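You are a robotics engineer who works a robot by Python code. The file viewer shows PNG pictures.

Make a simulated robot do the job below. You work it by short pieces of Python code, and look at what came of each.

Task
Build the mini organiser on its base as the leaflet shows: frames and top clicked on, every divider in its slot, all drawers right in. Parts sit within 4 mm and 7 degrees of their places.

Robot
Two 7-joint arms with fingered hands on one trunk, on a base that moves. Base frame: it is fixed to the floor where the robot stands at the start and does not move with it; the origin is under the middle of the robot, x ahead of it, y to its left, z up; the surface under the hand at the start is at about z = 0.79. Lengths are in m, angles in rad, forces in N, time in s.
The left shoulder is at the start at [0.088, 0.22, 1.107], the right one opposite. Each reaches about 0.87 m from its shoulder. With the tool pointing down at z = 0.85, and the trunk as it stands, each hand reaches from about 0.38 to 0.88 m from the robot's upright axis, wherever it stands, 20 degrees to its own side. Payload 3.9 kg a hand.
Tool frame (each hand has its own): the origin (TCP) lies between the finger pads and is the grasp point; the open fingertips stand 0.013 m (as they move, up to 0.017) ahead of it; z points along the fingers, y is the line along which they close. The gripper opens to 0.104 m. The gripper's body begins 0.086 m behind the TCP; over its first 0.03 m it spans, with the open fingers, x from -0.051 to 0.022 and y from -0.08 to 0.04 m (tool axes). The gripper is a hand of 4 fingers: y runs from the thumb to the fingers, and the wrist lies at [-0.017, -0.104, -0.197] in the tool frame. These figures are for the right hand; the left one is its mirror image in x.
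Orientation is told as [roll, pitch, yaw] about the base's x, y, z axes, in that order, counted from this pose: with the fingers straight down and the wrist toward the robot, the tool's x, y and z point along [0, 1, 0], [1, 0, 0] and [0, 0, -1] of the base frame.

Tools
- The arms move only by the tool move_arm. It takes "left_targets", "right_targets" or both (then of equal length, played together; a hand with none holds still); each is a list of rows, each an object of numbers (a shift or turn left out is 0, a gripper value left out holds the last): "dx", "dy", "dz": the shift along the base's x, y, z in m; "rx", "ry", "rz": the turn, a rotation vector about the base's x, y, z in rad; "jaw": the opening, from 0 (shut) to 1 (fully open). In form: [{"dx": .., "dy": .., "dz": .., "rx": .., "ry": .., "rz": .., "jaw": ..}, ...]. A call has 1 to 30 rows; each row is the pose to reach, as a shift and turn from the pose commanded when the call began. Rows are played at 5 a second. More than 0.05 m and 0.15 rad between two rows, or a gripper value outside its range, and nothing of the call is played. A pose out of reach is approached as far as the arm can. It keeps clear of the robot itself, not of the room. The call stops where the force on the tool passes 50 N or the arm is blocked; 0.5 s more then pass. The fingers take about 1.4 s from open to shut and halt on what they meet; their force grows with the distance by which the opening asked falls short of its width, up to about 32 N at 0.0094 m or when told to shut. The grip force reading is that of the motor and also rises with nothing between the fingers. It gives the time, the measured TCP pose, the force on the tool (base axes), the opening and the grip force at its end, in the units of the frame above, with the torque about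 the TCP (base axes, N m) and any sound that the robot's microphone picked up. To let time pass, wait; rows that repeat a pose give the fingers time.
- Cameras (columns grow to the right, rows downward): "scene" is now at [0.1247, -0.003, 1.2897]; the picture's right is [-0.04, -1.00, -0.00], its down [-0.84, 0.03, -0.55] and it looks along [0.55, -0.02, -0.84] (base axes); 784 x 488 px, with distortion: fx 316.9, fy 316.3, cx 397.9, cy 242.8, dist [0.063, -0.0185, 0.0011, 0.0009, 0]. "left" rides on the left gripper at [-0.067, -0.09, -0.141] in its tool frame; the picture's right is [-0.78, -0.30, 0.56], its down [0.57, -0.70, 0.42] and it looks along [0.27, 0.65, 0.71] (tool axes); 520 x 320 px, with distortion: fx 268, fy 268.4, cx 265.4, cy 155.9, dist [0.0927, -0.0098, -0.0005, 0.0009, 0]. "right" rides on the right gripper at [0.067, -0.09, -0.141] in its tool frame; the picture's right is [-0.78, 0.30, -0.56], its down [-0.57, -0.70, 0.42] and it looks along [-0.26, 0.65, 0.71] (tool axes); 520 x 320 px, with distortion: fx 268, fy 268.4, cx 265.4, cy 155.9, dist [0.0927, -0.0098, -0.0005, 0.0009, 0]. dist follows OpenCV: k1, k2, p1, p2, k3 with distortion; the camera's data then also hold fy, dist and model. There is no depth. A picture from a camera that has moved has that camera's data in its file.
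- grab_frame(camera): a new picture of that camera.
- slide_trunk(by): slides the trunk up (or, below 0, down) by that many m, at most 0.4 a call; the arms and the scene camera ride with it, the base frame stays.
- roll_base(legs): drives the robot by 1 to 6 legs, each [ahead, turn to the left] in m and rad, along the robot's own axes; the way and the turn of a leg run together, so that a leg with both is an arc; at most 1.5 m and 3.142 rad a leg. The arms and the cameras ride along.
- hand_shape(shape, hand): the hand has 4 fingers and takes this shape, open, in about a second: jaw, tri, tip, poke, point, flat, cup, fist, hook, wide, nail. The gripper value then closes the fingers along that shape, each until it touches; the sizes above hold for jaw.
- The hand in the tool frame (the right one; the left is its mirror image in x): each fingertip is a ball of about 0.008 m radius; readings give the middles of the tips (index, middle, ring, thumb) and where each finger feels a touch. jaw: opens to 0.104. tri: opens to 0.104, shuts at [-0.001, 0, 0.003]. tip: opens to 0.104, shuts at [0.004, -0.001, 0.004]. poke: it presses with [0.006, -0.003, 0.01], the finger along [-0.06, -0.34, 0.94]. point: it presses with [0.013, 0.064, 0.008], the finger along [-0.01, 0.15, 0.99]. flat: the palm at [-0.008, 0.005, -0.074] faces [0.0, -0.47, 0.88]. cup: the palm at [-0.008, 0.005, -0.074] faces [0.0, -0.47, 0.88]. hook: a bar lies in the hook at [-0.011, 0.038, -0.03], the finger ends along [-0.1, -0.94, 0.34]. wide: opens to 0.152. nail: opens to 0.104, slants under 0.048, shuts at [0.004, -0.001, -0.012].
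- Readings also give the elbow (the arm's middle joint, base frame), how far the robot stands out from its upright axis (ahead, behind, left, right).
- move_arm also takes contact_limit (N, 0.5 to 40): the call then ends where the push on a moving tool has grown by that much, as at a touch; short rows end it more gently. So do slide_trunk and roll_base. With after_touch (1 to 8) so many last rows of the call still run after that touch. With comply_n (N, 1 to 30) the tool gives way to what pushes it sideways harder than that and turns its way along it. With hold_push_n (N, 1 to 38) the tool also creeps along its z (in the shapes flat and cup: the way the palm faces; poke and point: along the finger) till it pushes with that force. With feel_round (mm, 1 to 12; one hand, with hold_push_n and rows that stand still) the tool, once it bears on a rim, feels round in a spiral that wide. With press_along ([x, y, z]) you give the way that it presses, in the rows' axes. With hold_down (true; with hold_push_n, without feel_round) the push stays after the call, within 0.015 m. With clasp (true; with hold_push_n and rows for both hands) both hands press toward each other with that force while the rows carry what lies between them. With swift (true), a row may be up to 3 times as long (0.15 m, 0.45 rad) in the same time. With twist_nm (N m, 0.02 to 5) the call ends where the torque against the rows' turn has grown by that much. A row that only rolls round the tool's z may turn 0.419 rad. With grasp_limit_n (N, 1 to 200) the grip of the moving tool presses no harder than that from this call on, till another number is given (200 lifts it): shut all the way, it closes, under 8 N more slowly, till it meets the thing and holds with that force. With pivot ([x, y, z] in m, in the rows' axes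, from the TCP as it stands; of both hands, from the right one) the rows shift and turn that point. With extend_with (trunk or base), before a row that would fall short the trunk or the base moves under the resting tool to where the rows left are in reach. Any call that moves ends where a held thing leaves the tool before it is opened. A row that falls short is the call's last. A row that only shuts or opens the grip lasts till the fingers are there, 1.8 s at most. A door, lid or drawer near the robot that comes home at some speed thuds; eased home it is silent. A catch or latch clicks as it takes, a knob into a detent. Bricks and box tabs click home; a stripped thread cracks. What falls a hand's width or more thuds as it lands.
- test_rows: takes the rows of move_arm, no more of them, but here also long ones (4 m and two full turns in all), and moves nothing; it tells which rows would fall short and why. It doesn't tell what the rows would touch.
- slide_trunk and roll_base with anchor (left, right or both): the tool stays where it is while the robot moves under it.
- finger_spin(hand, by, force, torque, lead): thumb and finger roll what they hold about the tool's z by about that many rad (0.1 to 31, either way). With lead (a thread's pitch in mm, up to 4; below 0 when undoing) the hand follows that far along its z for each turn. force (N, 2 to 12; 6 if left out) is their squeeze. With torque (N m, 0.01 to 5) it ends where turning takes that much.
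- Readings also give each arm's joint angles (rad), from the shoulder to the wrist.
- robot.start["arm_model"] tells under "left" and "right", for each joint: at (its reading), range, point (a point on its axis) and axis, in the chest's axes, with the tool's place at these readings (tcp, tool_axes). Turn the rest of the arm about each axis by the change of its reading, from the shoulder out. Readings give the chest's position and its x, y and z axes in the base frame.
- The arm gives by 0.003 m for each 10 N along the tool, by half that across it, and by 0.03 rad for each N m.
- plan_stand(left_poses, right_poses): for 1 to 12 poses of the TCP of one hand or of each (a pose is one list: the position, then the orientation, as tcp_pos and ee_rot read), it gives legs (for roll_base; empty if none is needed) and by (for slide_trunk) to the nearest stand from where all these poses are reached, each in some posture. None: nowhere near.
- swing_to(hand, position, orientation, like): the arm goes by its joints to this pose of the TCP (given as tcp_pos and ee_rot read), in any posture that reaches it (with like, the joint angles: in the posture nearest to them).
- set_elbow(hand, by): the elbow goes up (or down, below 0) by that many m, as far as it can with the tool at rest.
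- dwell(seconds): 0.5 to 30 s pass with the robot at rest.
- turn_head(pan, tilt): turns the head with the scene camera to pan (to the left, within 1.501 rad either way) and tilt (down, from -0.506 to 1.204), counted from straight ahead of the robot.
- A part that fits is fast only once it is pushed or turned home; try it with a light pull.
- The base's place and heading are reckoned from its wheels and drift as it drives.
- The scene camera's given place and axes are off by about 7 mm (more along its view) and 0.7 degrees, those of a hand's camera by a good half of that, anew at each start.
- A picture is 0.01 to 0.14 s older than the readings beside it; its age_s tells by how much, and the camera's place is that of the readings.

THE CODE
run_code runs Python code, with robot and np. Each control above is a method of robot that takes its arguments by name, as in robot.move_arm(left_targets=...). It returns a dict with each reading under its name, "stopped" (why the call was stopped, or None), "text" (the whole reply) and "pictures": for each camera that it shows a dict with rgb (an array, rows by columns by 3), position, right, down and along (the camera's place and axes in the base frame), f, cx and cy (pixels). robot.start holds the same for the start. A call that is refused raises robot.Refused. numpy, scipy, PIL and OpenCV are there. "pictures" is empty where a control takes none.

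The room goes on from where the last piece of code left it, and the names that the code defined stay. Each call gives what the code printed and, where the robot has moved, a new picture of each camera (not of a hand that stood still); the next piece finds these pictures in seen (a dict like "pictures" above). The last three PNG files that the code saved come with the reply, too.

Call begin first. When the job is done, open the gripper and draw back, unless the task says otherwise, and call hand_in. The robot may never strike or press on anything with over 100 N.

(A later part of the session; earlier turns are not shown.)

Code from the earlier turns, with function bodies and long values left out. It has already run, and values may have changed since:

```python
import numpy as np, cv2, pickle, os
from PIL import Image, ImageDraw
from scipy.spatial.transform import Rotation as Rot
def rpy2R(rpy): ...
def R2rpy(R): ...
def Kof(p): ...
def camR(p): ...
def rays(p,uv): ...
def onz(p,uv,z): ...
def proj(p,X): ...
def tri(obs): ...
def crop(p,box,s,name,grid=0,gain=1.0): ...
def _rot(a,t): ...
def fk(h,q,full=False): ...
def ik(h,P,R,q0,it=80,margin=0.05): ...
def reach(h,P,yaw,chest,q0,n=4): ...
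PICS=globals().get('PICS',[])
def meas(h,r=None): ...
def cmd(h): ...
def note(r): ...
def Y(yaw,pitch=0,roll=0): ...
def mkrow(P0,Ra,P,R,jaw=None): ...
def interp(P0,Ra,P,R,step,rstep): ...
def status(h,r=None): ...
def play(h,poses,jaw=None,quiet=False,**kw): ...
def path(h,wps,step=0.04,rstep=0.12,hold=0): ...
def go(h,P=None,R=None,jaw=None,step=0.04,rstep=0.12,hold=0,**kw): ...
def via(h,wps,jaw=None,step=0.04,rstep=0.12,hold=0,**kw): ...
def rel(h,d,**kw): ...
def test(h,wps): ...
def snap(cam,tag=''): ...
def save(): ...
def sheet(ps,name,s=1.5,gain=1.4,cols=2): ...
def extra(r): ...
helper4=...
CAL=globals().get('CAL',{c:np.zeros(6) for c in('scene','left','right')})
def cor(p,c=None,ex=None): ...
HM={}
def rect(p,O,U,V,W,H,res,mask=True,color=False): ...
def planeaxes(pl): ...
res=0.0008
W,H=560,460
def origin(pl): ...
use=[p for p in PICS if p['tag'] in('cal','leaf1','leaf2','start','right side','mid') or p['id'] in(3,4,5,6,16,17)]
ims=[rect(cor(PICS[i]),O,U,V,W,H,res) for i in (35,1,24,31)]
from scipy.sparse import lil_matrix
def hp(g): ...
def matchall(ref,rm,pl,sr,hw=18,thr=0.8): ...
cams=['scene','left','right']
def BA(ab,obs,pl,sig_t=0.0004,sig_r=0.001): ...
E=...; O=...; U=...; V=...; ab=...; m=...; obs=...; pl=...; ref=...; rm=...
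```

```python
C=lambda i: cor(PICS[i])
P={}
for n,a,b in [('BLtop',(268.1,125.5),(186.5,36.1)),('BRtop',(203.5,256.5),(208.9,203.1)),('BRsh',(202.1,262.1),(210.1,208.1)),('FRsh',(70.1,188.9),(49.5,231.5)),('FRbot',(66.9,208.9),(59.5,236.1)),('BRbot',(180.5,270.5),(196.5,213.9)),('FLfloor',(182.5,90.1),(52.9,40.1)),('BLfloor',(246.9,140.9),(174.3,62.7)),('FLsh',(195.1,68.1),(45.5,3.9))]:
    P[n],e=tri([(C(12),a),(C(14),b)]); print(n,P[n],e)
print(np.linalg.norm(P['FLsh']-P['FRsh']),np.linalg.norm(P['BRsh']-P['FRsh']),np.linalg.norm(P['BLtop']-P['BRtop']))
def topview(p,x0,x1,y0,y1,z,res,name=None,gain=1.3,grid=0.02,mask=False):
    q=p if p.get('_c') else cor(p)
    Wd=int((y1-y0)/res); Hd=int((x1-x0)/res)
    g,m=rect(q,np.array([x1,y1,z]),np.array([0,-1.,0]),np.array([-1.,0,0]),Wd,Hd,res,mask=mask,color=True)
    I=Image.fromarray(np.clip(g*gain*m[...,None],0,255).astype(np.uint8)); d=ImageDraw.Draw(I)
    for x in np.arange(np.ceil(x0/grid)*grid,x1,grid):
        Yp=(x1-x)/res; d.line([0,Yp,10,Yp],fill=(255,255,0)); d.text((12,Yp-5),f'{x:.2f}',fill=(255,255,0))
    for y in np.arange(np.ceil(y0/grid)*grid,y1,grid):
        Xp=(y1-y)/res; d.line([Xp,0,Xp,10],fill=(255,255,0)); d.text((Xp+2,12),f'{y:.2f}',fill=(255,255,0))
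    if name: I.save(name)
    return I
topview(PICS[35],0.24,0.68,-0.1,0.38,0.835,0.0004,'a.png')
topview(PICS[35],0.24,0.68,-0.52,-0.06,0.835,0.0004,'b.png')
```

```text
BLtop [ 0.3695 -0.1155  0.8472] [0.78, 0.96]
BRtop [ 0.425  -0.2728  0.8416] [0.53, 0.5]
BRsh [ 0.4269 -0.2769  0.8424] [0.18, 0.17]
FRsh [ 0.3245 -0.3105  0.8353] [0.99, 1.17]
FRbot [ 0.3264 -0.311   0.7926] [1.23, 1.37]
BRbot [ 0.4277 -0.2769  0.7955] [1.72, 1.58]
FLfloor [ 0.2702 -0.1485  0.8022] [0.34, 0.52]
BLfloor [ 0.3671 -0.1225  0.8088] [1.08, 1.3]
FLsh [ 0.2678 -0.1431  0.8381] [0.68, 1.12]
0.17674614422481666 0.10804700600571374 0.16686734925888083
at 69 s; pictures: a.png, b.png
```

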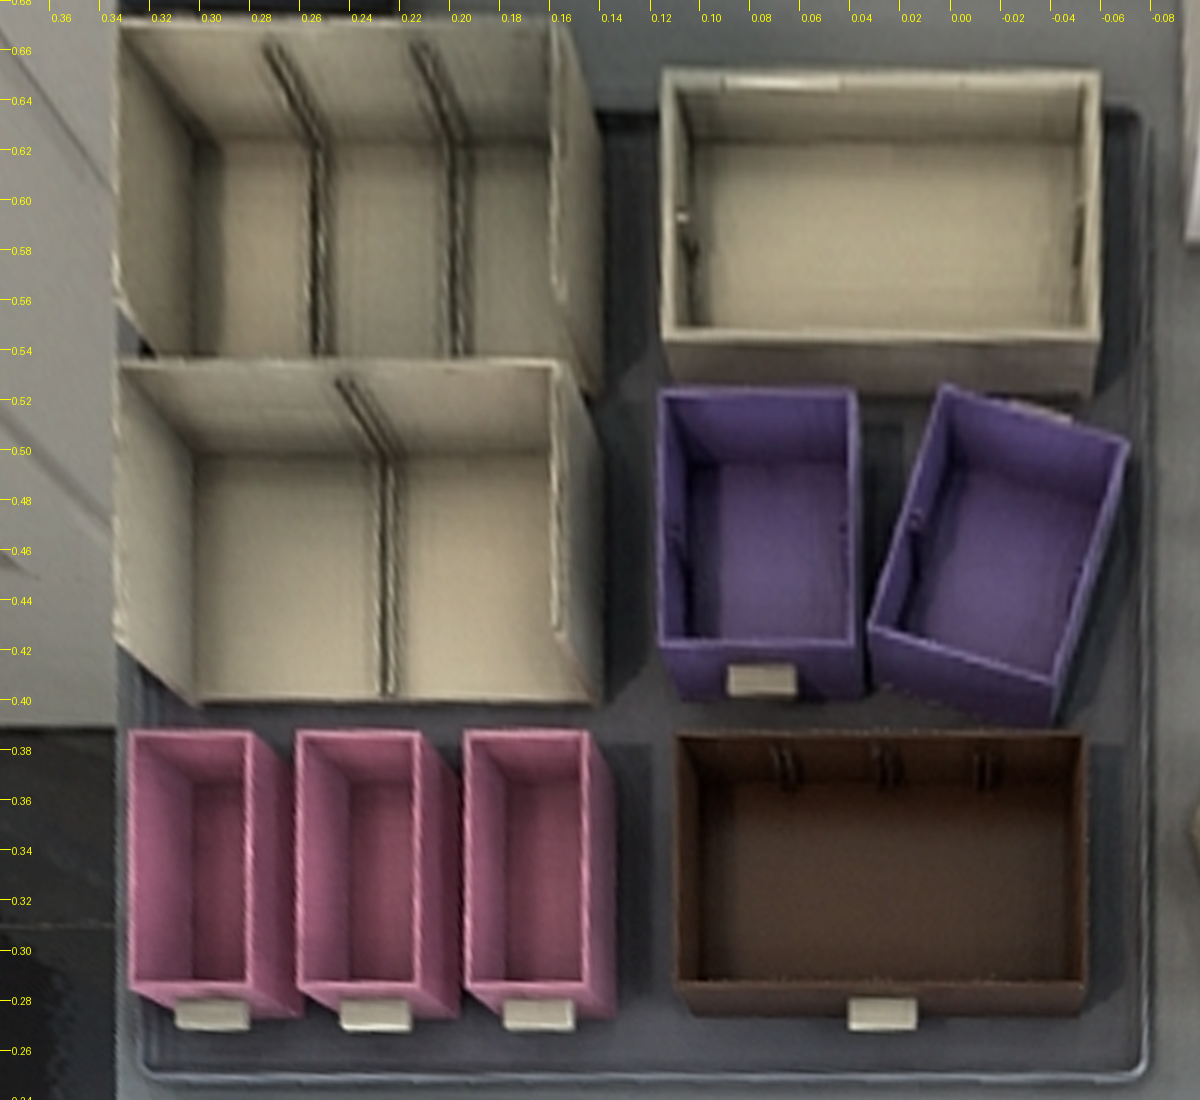

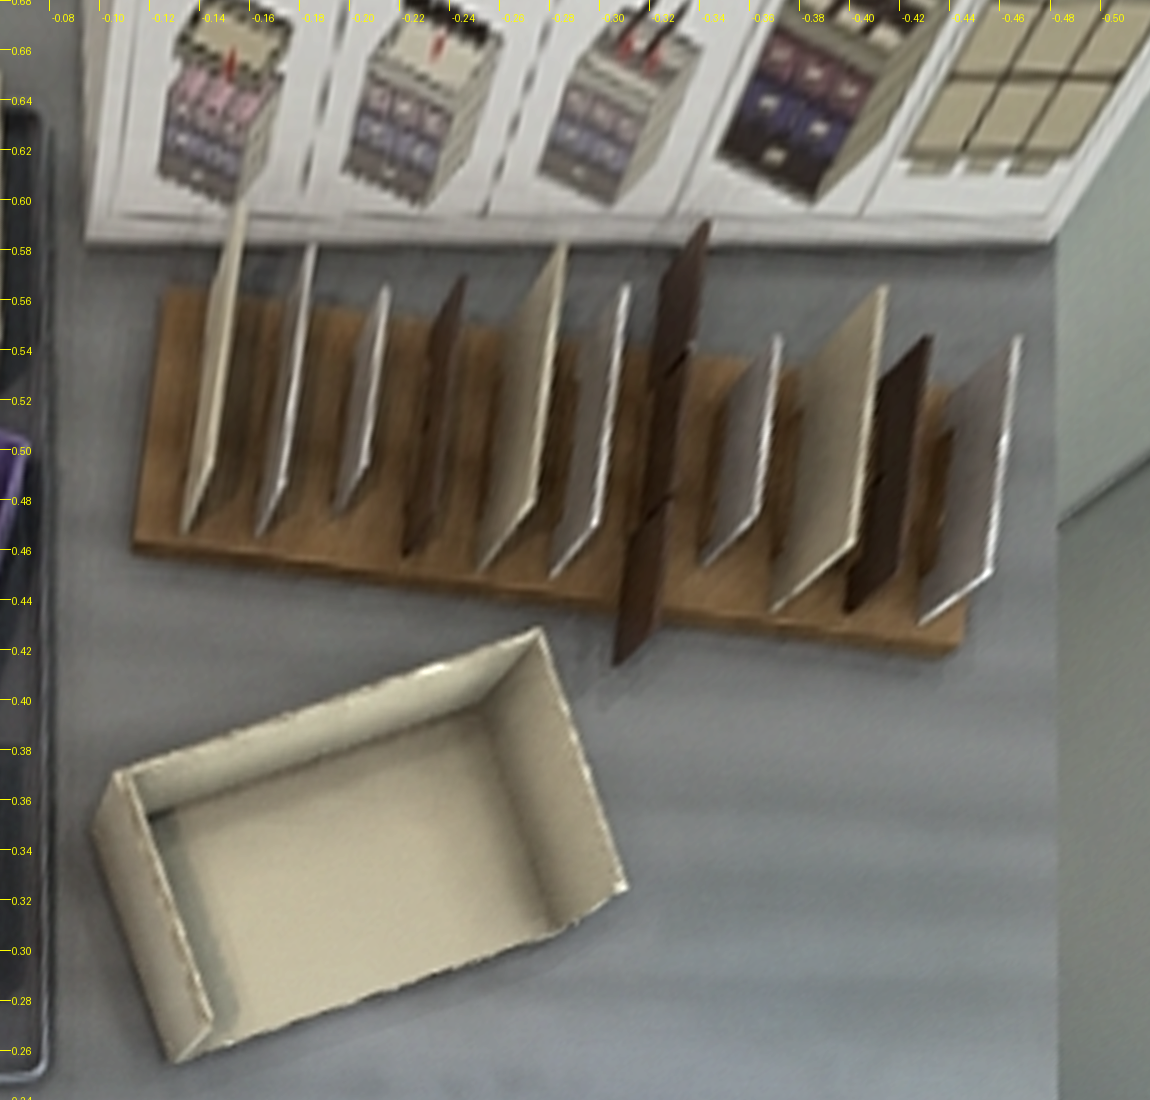

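```python
helper5=r'''
from scipy.ndimage import map_coordinates
def B(x0,x1,y0,y1,z0,z1): return np.array([[min(x0,x1),min(y0,y1),min(z0,z1)],[max(x0,x1),max(y0,y1),max(z0,z1)]])
def m_frame(d):
    D,W,H,t,f,tg=d['D']/2,d['W']/2,d['H'],d['t'],d['f'],d['tg']
    b=[B(-D,D-t,-W+t,W-t,0,f),B(-D,D,W-t,W,0,H),B(-D,D,-W,-W+t,0,H),B(D-t,D,-W+t,W-t,0,H)]
    ti=d.get('ti',0.002)
    b+=[B(-D+0.003,D-t+ti,W-t,W-t+ti,H,H+tg),B(-D+0.003,D-t+ti,-W+t,-W+t-ti,H,H+tg),B(D-t,D-t+ti,-W+t,W-t,H,H+tg)]
    return b
def m_drawer(d):
    D,W,H,t,f=d['D']/2,d['W']/2,d['H'],d['t'],d['f']
    b=[B(-D+t,D-t,-W+t,W-t,0,f),B(-D,D,W-t,W,0,H),B(-D,D,-W,-W+t,0,H),B(D-t,D,-W+t,W-t,0,H),B(-D,-D+t,-W+t,W-t,0,H)]
    if d.get('hw',0)>0: b.append(B(-D-d['hl'],-D,-d['hw']/2,d['hw']/2,d['hz']-d['ht'],d['hz']))
    return b
def m_plate(d): return [B(-d['D']/2,d['D']/2,-d['W']/2,d['W']/2,0,d['H'])]
MOD={'frame':m_frame,'drawer':m_drawer,'plate':m_plate}
def poseof(d): return np.array([d['x'],d['y'],d['z']]),Rot.from_euler('xyz',[d.get('roll',0),d.get('pitch',0),d['yaw']]).as_matrix()
def setpose(d,P,R):
    d['x'],d['y'],d['z']=map(float,P); d['roll'],d['pitch'],d['yaw']=map(float,Rot.from_matrix(R).as_euler('xyz'))
def wpt(d,l): P,R=poseof(d); return np.array(l,float)@R.T+P
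def lpt(d,w): P,R=poseof(d); return (np.array(w,float)-P)@R
def boxes(d): return np.array(MOD[d['type']](d))
def inside(bx,X): return ((X[:,None]>bx[None,:,0])&(X[:,None]<bx[None,:,1])).all(2).any(1)
def samples(d,sp=0.004):
    bx=boxes(d); S=[]
    for i,b in enumerate(bx):
        for a in range(3):
            L=b[1,a]-b[0,a]
            if L<0.006: continue
            n=max(2,int(L/sp)); o=[k for k in range(3) if k!=a]
            for s0 in(0,1):
                for s1 in(0,1):
                    for u in (np.arange(n)+.5)/n:
                        w=[0,0,0]; w[a]=u; w[o[0]]=s0; w[o[1]]=s1; S.append([i,a,*w])
    S=np.array(S); X=sampX(d,S,bx); cnt=np.zeros(len(S),int); e=1e-4
    a=S[:,1].astype(int); E=np.eye(3)
    for s0 in(-1,1):
        for s1 in(-1,1): cnt+=inside(bx,X+e*(s0*E[(a+1)%3]+s1*E[(a+2)%3]))
    k=(cnt==1)|(cnt==3); S=np.c_[S,cnt][k]; X=X[k]
    _,u=np.unique(np.c_[np.round(X/1e-4),S[:,1]],axis=0,return_index=True)
    return S[u]
def sampX(d,S,bx=None):
    bx=boxes(d) if bx is None else bx; b=bx[S[:,0].astype(int)]
    return b[:,0]+S[:,2:5]*(b[:,1]-b[:,0])
def occluded(d,X,cam,eps=3e-4):
    bx=boxes(d); Xl=lpt(d,X); c=lpt(d,cam); v=c-Xl; L=np.linalg.norm(v,axis=1); v=v/L[:,None]; v[np.abs(v)<1e-9]=1e-9
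    t0=(bx[None,:,0]-Xl[:,None])/v[:,None]; t1=(bx[None,:,1]-Xl[:,None])/v[:,None]
    tn=np.minimum(t0,t1).max(2); tf=np.maximum(t0,t1).min(2)
    return ((tf-np.maximum(tn,0)>eps)&(tn<L[:,None])).any(1)
def campose(p):
    return p if p.get('_c') else dict(cor(p),_c=True)
def visible(d,S,q,occ=(),usemask=True):
    X=wpt(d,sampX(d,S)); v=~occluded(d,X,q['position'])
    for o in occ:
        if o is not d: v&=~occluded(o,X,q['position'],1e-3)
    uv=proj(q,X); h,w=q['rgb'].shape[:2]; c=(X-q['position'])@camR(q)
    v&=(uv[:,0]>4)&(uv[:,0]<w-5)&(uv[:,1]>4)&(uv[:,1]<h-5)&(c[:,2]>0.02)&(np.hypot(c[:,0],c[:,1])<1.6*c[:,2])
    m=q.get('mask',HM[q['cam']]) if usemask else None
    if m is not None: v[v]&=m[uv[v,1].round().astype(int),uv[v,0].round().astype(int)]>0
    return v,X,uv
def findedges(d,S,q,occ,sr,thr,sep):
    v,X,uv=visible(d,S,q,occ); P,R=poseof(d)
    T=proj(q,X+0.001*R.T[S[:,1].astype(int)])-uv; tl=np.linalg.norm(T,axis=1); T/=np.maximum(tl,1e-9)[:,None]; N=np.c_[-T[:,1],T[:,0]]
    idx=np.where(v&(tl>0.12))[0]
    if len(idx)==0: return idx,np.zeros((0,2)),np.zeros((0,2)),np.zeros(0)
    if '_g' not in q: q['_g']=[cv2.GaussianBlur(q['rgb'][...,c].astype(np.float32),(0,0),0.5) for c in range(3)]
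    s=np.arange(-sr-1,sr+1.01,0.25); prof=0
    for tt in(-2,-1,0,1,2):
        G=uv[idx,None]+N[idx,None]*s[None,:,None]+T[idx,None]*tt*np.minimum(1,tl[idx])[:,None,None]
        prof=prof+np.stack([cv2.remap(g,G[...,0].astype(np.float32),G[...,1].astype(np.float32),cv2.INTER_CUBIC,borderMode=cv2.BORDER_REPLICATE) for g in q['_g']],2)/5
    g=np.linalg.norm(prof[:,4:]-prof[:,:-4],axis=2); sg=s[2:-2]
    pk=np.zeros_like(g,bool); pk[:,1:-1]=(g[:,1:-1]>=g[:,:-2])&(g[:,1:-1]>g[:,2:])
    sc=np.where(pk,np.sqrt(g)*np.exp(-0.5*(sg/(0.6*sr))**2),0); k=sc.argmax(1); ar=np.arange(len(idx)); kk=np.clip(k,1,len(sg)-2)
    a,b,c=g[ar,kk-1],g[ar,kk],g[ar,kk+1]; off=sg[kk]+0.25*0.5*(a-c)/np.minimum(a-2*b+c,-1e-6)
    ok=(sc.max(1)>0)&(b>thr); w=np.clip(b/25,0.15,1)
    # down-weight crowded or concave edges
    dd=uv[idx][None]-uv[idx][:,None]; dn=np.abs((dd*N[idx][:,None]).sum(2)); dt=np.abs((dd*T[idx][:,None]).sum(2))
    crowd=((dn>0.35)&(dn<sep)&(dt<np.maximum(2.5,2.5*tl[idx])[:,None])&(S[idx,1][None]==S[idx,1][:,None])).any(1)
    w=w*np.where(crowd,0.5,1)*np.where(S[idx,5]==3,0.3,1)
    return idx[ok],(uv[idx]+N[idx]*off[:,None])[ok],N[idx][ok],w[ok]
def fit(d,pics,keys,occ=(),srs=(6,4,3,2,2),thr=4,sep=3,prior=None,quiet=False,sel=None):
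    qs=[campose(p) for p in pics]; x00=np.array([d.get(k,0) for k in keys],float)
    pr=np.array([(prior or {}).get(k,0.1 if k in('yaw','roll','pitch') else 0.01) for k in keys])
    for sr in srs:
        S=samples(d)
        if sel is not None: S=S[sel(sampX(d,S),S)]
        E=[findedges(d,S,q,occ,sr,thr,sep) for q in qs]
        def f(x):
            e=dict(d); e.update(zip(keys,x)); X=wpt(e,sampX(e,S))
            r=[((proj(q,X[i])-u)*n).sum(1) for q,(i,u,n,w) in zip(qs,E) if len(i)]
            return np.concatenate(r)
        x=np.array([d.get(k,0) for k in keys],float); w0=np.concatenate([e[3] for e in E])
        for it in range(5):
            r=f(x); J=np.array([(f(x+1e-6*np.eye(len(x))[k])-r)/1e-6 for k in range(len(x))]).T
            w=w0/(1+(r/(0.25*sr))**2)
            Hs=J.T@(J*w[:,None])/4+np.diag(1/pr**2); x=x-np.linalg.solve(Hs,J.T@(w*r)/4+(x-x00)/pr**2)
        d.update(zip(keys,map(float,x)))
    r=f(x); sd=np.sqrt(np.diag(np.linalg.inv(Hs)))*0.5
    if not quiet: print(d.get('name',''),' '.join((f"{k}={np.degrees(d[k]):.2f}({np.degrees(s):.2f})" if k in('yaw','roll','pitch') else f"{k}={d[k]*1000:.1f}({s*1000:.1f})") for k,s in zip(keys,sd)),f'n={len(r)} med={np.median(np.abs(r)):.2f}')
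    return d
def overlay(p,ds,s=None,occ=(),gain=1.4,box=None,size=780,pad=12,pts=None):
    q=campose(p); U=[]
    for d in ds:
        S=samples(d,0.003); v,X,uv=visible(d,S,q,list(occ)+list(ds)); U.append(uv[v])
    A=np.vstack(U) if U else np.zeros((0,2)); h,w=q['rgb'].shape[:2]
    if box is None:
        if len(A)==0: box=(0,0,w,h)
        else: box=(max(0,int(A[:,0].min())-pad),max(0,int(A[:,1].min())-pad),min(w,int(A[:,0].max())+pad),min(h,int(A[:,1].max())+pad))
    s=s or min(size/(box[2]-box[0]),size/(box[3]-box[1]),9)
    I=crop(q,box,s,None,gain=gain); dr=ImageDraw.Draw(I); cols=[(255,0,0),(0,255,0),(0,200,255),(255,0,255)]
    for k,u in enumerate(U):
        for x,y in (u-box[:2]+0.5)*s: dr.rectangle([x-.5,y-.5,x+.5,y+.5],fill=cols[k%4])
    if pts is not None:
        for x,y in (proj(q,pts)-box[:2]+0.5)*s: dr.line([x-4,y,x+4,y],fill=(255,255,0)); dr.line([x,y-4,x,y+4],fill=(255,255,0))
    dr.text((3,3),f"#{p.get('id')} {box} x{s:.2f}",fill=(255,255,0)); return I
def tile(ims,name,cols=2):
    rows=[ims[i:i+cols] for i in range(0,len(ims),cols)]
    Wd=max(sum(i.width for i in r) for r in rows); Hd=sum(max(i.height for i in r) for r in rows); S=Image.new('RGB',(Wd,Hd)); y=0
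    for r in rows:
        x=0
        for i in r: S.paste(i,(x,y)); x+=i.width
        y+=max(i.height for i in r)
    S.save(name)
'''
open('/workdir/h5.py','w').write(helper5); exec(helper5)
PT={}
PT['base']=dict(name='base',type='frame',x=0.347,y=-0.211,z=0.79,yaw=np.radians(19),D=0.108,W=0.176,H=0.046,t=0.004,f=0.008,tg=0.004)
pp=[PICS[i] for i in(8,12,13,14,35,9,18)]
fit(PT['base'],pp,['x','y','z','yaw','D','W','H','f'],srs=(8,6,4,3,2,2))
fit(PT['base'],pp,['x','y','z','yaw','D','W','H','f','t','tg'],srs=(2,2,1.5))
tile([overlay(p,[PT['base']]) for p in pp[1:5]],'a.png')
```

```text
base x=347.8(0.1) y=-208.1(0.1) z=789.1(0.3) yaw=18.69(0.05) D=110.2(0.1) W=179.0(0.1) H=46.9(0.3) f=5.2(0.5) n=3172 med=0.47
base x=348.0(0.1) y=-208.0(0.1) z=789.2(0.4) yaw=18.68(0.06) D=110.6(0.1) W=179.1(0.2) H=46.1(0.4) f=5.0(0.5) t=4.1(0.1) tg=4.8(0.3) n=3002 med=0.40
at 69 s; pictures: a.png
```

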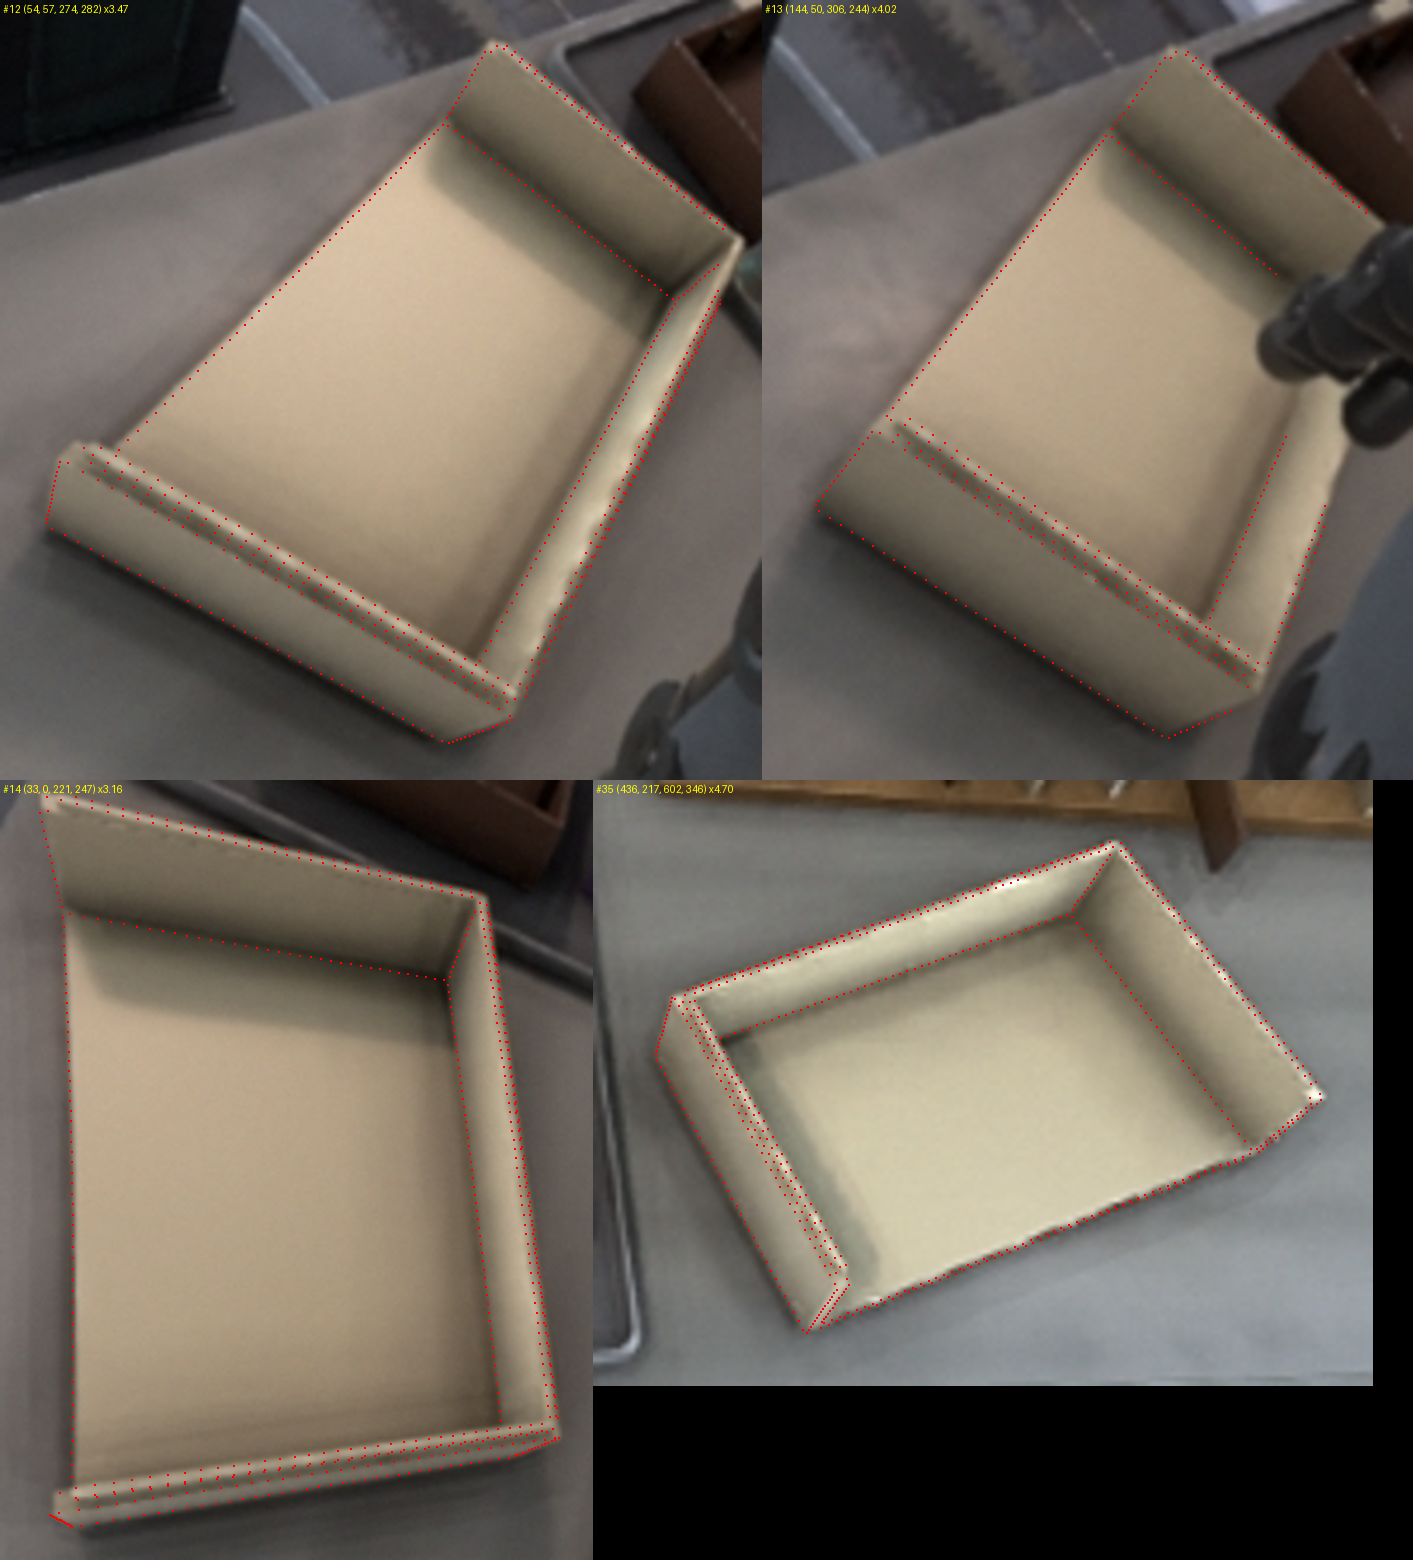

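```python
zt=0.793
def dr(name,x,y,yaw,D,W,H=0.04,**k): PT[name]=dict(name=name,type='drawer',x=x,y=y,z=zt,yaw=np.radians(yaw),D=D,W=W,H=H,t=0.003,f=0.003,hw=0.028,hl=0.012,hz=0.026,ht=0.004); PT[name].update(k)
dr('brown',0.337,0.028,0,0.102,0.165)
dr('purA',0.473,0.076,0,0.102,0.080); dr('purB',0.463,-0.019,163,0.102,0.080)
dr('pink1',0.337,0.169,0,0.102,0.05);dr('pink2',0.337,0.236,0,0.102,0.05);dr('pink3',0.337,0.303,0,0.102,0.05)
dr('top',0.598,0.027,0,0.11,0.178,0.034,hw=0,t=0.004,f=0.008)
PT['fr2']=dict(PT['base'],name='fr2',x=0.468,y=0.236,z=zt,yaw=0,H=0.05,f=0.009)
PT['fr3']=dict(PT['fr2'],name='fr3',x=0.595)
tp=[PICS[i] for i in(35,0,10,11,15,16,17,18,19,20,21,22,6,33,34)]
tp=[campose(p) for p in tp]
for rep in range(2):
  for n in ['brown','purA','purB','pink1','pink2','pink3','top','fr2','fr3']:
    keys=['x','y','z','yaw','D','W','H']+(['f','t']+(['hw','hl','hz'] if PT[n].get('hw',0) else []) if rep else [])
    fit(PT[n],tp,keys,occ=list(PT.values()),srs=(5,4,3,2) if rep==0 else (3,2,1.5),quiet=rep==0)
tile([overlay(PICS[i],[PT[n] for n in ns],occ=PT.values()) for i,ns in((17,['purA','purB']),(18,['brown']),(19,['pink1','pink2','pink3']),(16,['top']))],'a.png')
tile([overlay(PICS[i],[PT[n] for n in ns],occ=PT.values()) for i,ns in((20,['fr2']),(21,['fr3']),(22,['fr3']),(35,['fr2','fr3']))],'b.png')
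```

```text
brown x=338.6(0.1) y=28.2(0.1) z=791.3(0.4) yaw=-0.03(0.08) D=101.9(0.2) W=167.4(0.3) H=37.4(0.5) f=3.5(1.1) t=1.9(0.1) hw=27.9(0.6) hl=12.3(0.3) hz=25.9(0.8) n=2296 med=0.37
purA x=476.1(0.1) y=78.1(0.1) z=794.3(0.8) yaw=0.24(0.11) D=102.9(0.2) W=79.2(0.2) H=37.6(0.8) f=2.7(1.2) t=2.3(0.1) hw=26.5(0.7) hl=10.3(0.3) hz=23.9(0.9) n=2321 med=0.39
purB x=469.2(0.1) y=-18.5(0.1) z=788.6(0.6) yaw=163.06(0.14) D=103.5(0.2) W=78.9(0.2) H=42.3(0.6) f=4.5(0.9) t=1.1(0.2) hw=27.7(0.9) hl=13.4(0.3) hz=30.0(0.7) n=2215 med=0.46
pink1 x=339.6(0.1) y=171.9(0.1) z=792.7(0.6) yaw=0.14(0.11) D=104.3(0.2) W=50.0(0.2) H=37.2(0.7) f=2.8(1.0) t=2.3(0.1) hw=28.3(0.7) hl=12.1(0.4) hz=24.1(0.9) n=1596 med=0.39
pink2 x=339.7(0.1) y=240.0(0.1) z=790.8(0.7) yaw=0.15(0.14) D=104.1(0.2) W=50.1(0.2) H=38.7(0.8) f=4.5(1.0) t=2.3(0.1) hw=29.0(0.9) hl=12.2(0.3) hz=25.0(1.0) n=1443 med=0.37
pink3 x=339.6(0.1) y=307.6(0.1) z=793.3(0.5) yaw=-0.05(0.13) D=104.6(0.2) W=50.0(0.2) H=36.3(0.6) f=2.9(0.9) t=2.5(0.1) hw=27.8(0.7) hl=12.1(0.4) hz=24.4(0.7) n=1332 med=0.25
top x=601.3(0.1) y=28.5(0.1) z=793.2(0.4) yaw=0.10(0.07) D=109.8(0.2) W=177.4(0.2) H=35.3(0.4) f=6.0(0.6) t=3.8(0.1) n=3543 med=0.53
fr2 x=467.1(0.2) y=238.8(0.1) z=795.3(0.7) yaw=0.10(0.08) D=118.8(0.3) W=175.1(0.2) H=47.4(0.8) f=5.9(0.9) t=2.9(0.1) n=2692 med=0.46
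fr3 x=599.4(0.2) y=239.3(0.1) z=796.1(0.9) yaw=0.08(0.08) D=118.9(0.3) W=175.6(0.3) H=45.9(0.9) f=8.8(1.0) t=3.4(0.2) n=2970 med=0.48
at 69 s; pictures: a.png, b.png
```

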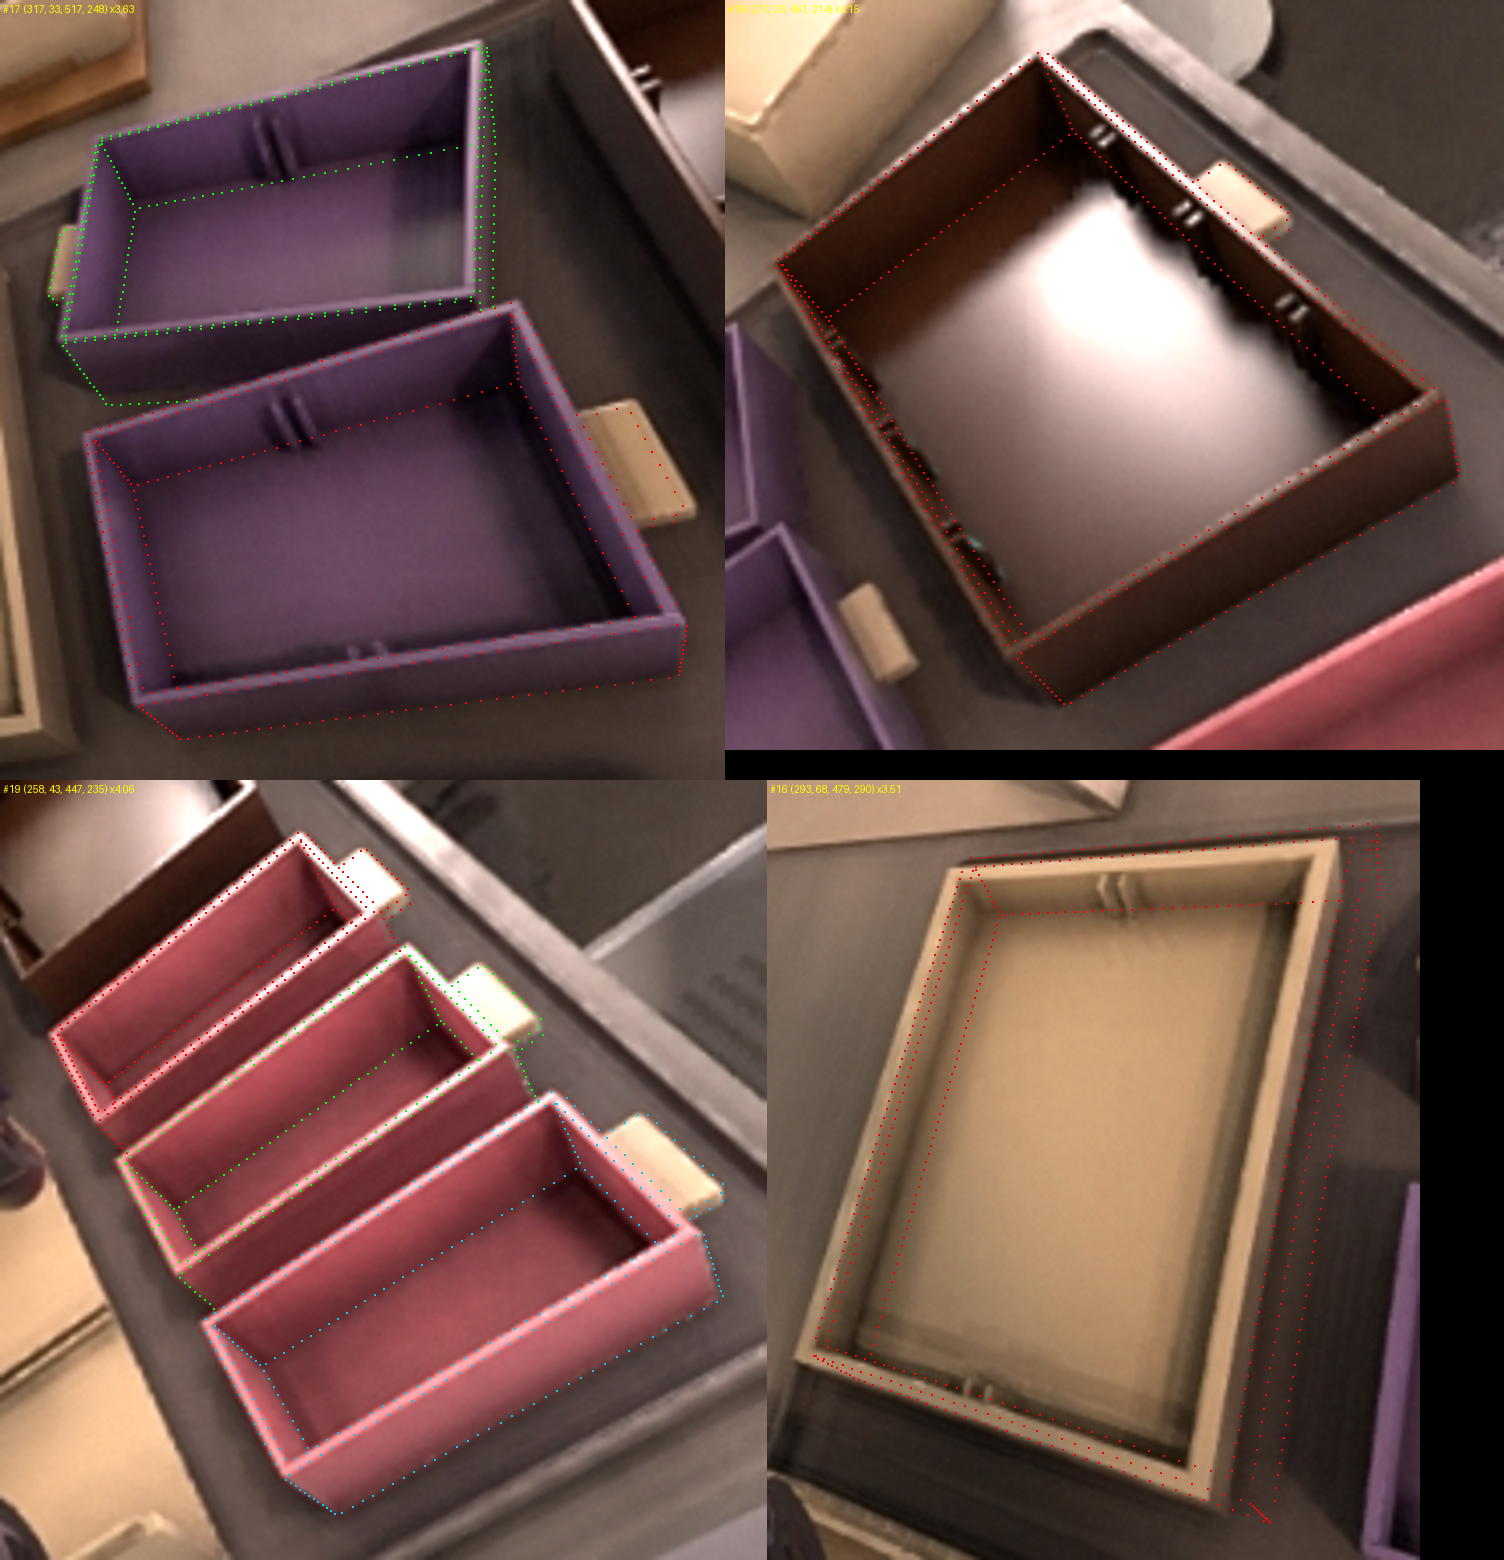

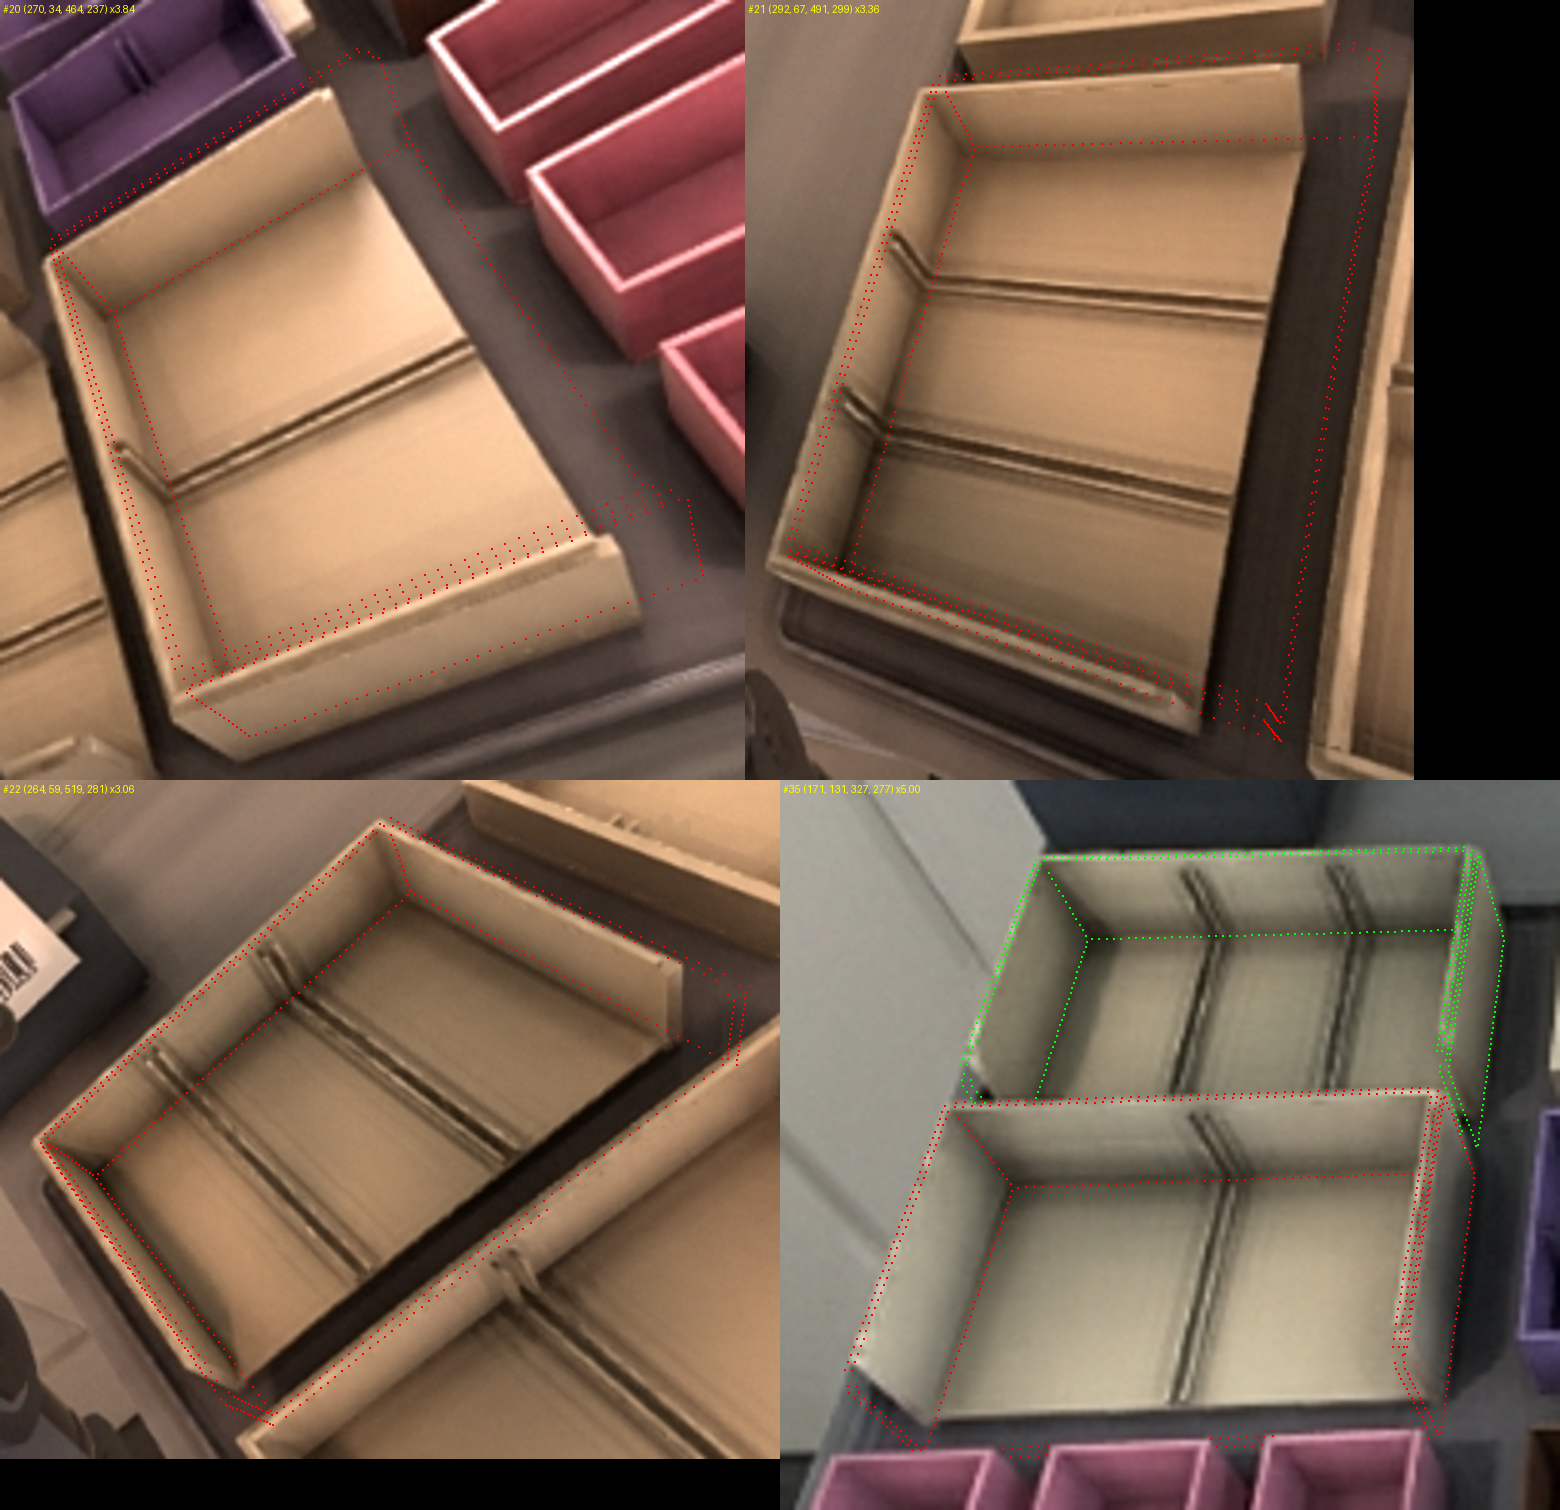

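```python
zt=0.7925
PT['fr2'].update(x=0.475,y=0.242,z=zt,D=0.110,W=0.179,H=0.046,f=0.009,t=0.004,yaw=0)
PT['fr3'].update(x=0.607,y=0.242,z=zt,D=0.110,W=0.179,H=0.046,f=0.009,t=0.004,yaw=0)
PT['top'].update(x=0.607,y=0.029,z=zt,D=0.110,W=0.179,H=0.029,f=0.009,t=0.004,yaw=0)
PT['purB'].update(z=zt,H=0.037,t=0.0025,f=0.003,D=0.103,hl=0.012,hz=0.024,x=0.4715)
for n in ['purB','top','fr2','fr3']:
    fit(PT[n],tp,['x','y','yaw','H'],occ=list(PT.values()),srs=(6,5,4,3,2))
for n in ['purB','top','fr2','fr3']:
    fit(PT[n],tp,['x','y','z','yaw','D','W','H','f','t'],occ=list(PT.values()),srs=(3,2,1.5))
tile([overlay(PICS[i],[PT[n] for n in ns],occ=PT.values()) for i,ns in((20,['fr2']),(21,['fr3']),(22,['fr3']),(16,['top']))],'b.png')
# dividers
ry=np.radians(-6.7)
spec=[('b1',0.108,0.040),('w1',0.097,0.032),('s1',0.073,0.032),('k1',0.10,0.02),('b2',0.108,0.04),('w2',0.097,0.032),('kl',0.168,0.02),('s2',0.073,0.032),('b3',0.108,0.04),('k2',0.10,0.02),('w3',0.097,0.032)]
A=[(C(35),uv) for uv in [(464.5,206),(463,165)]]
tile([topview(PICS[i],0.42,0.64,-0.5,-0.1,0.835,0.0005,mask=True,gain=1.6) for i in (30,5,29,28)],'a.png')
```

```text
purB x=471.7(0.1) y=-18.9(0.1) yaw=162.96(0.13) H=37.7(0.1) n=2170 med=0.57
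top x=610.4(0.1) y=28.8(0.1) yaw=0.04(0.05) H=30.2(0.1) n=4260 med=0.58
fr2 x=477.7(0.1) y=241.9(0.1) yaw=0.05(0.06) H=46.0(0.2) n=3365 med=0.59
fr3 x=611.3(0.1) y=242.1(0.1) yaw=-0.04(0.07) H=46.1(0.1) n=3572 med=0.47
purB x=471.2(0.1) y=-19.1(0.1) z=794.2(0.2) yaw=162.98(0.12) D=102.0(0.2) W=79.4(0.2) H=36.7(0.3) f=-0.5(0.5) t=1.4(0.1) n=2662 med=0.44
top x=610.1(0.1) y=28.9(0.1) z=795.4(0.3) yaw=-0.12(0.06) D=109.5(0.2) W=180.4(0.2) H=27.4(0.3) f=5.1(0.5) t=5.2(0.1) n=4260 med=0.41
fr2 x=477.8(0.1) y=242.2(0.1) z=797.3(0.3) yaw=0.04(0.05) D=109.4(0.1) W=180.4(0.2) H=40.7(0.3) f=0.5(0.4) t=3.7(0.1) n=3317 med=0.42
fr3 x=611.9(0.1) y=242.4(0.1) z=796.2(0.5) yaw=0.01(0.06) D=110.6(0.2) W=180.4(0.2) H=42.3(0.5) f=1.4(0.6) t=4.7(0.1) n=3683 med=0.43
at 69 s; pictures: b.png, a.png
```

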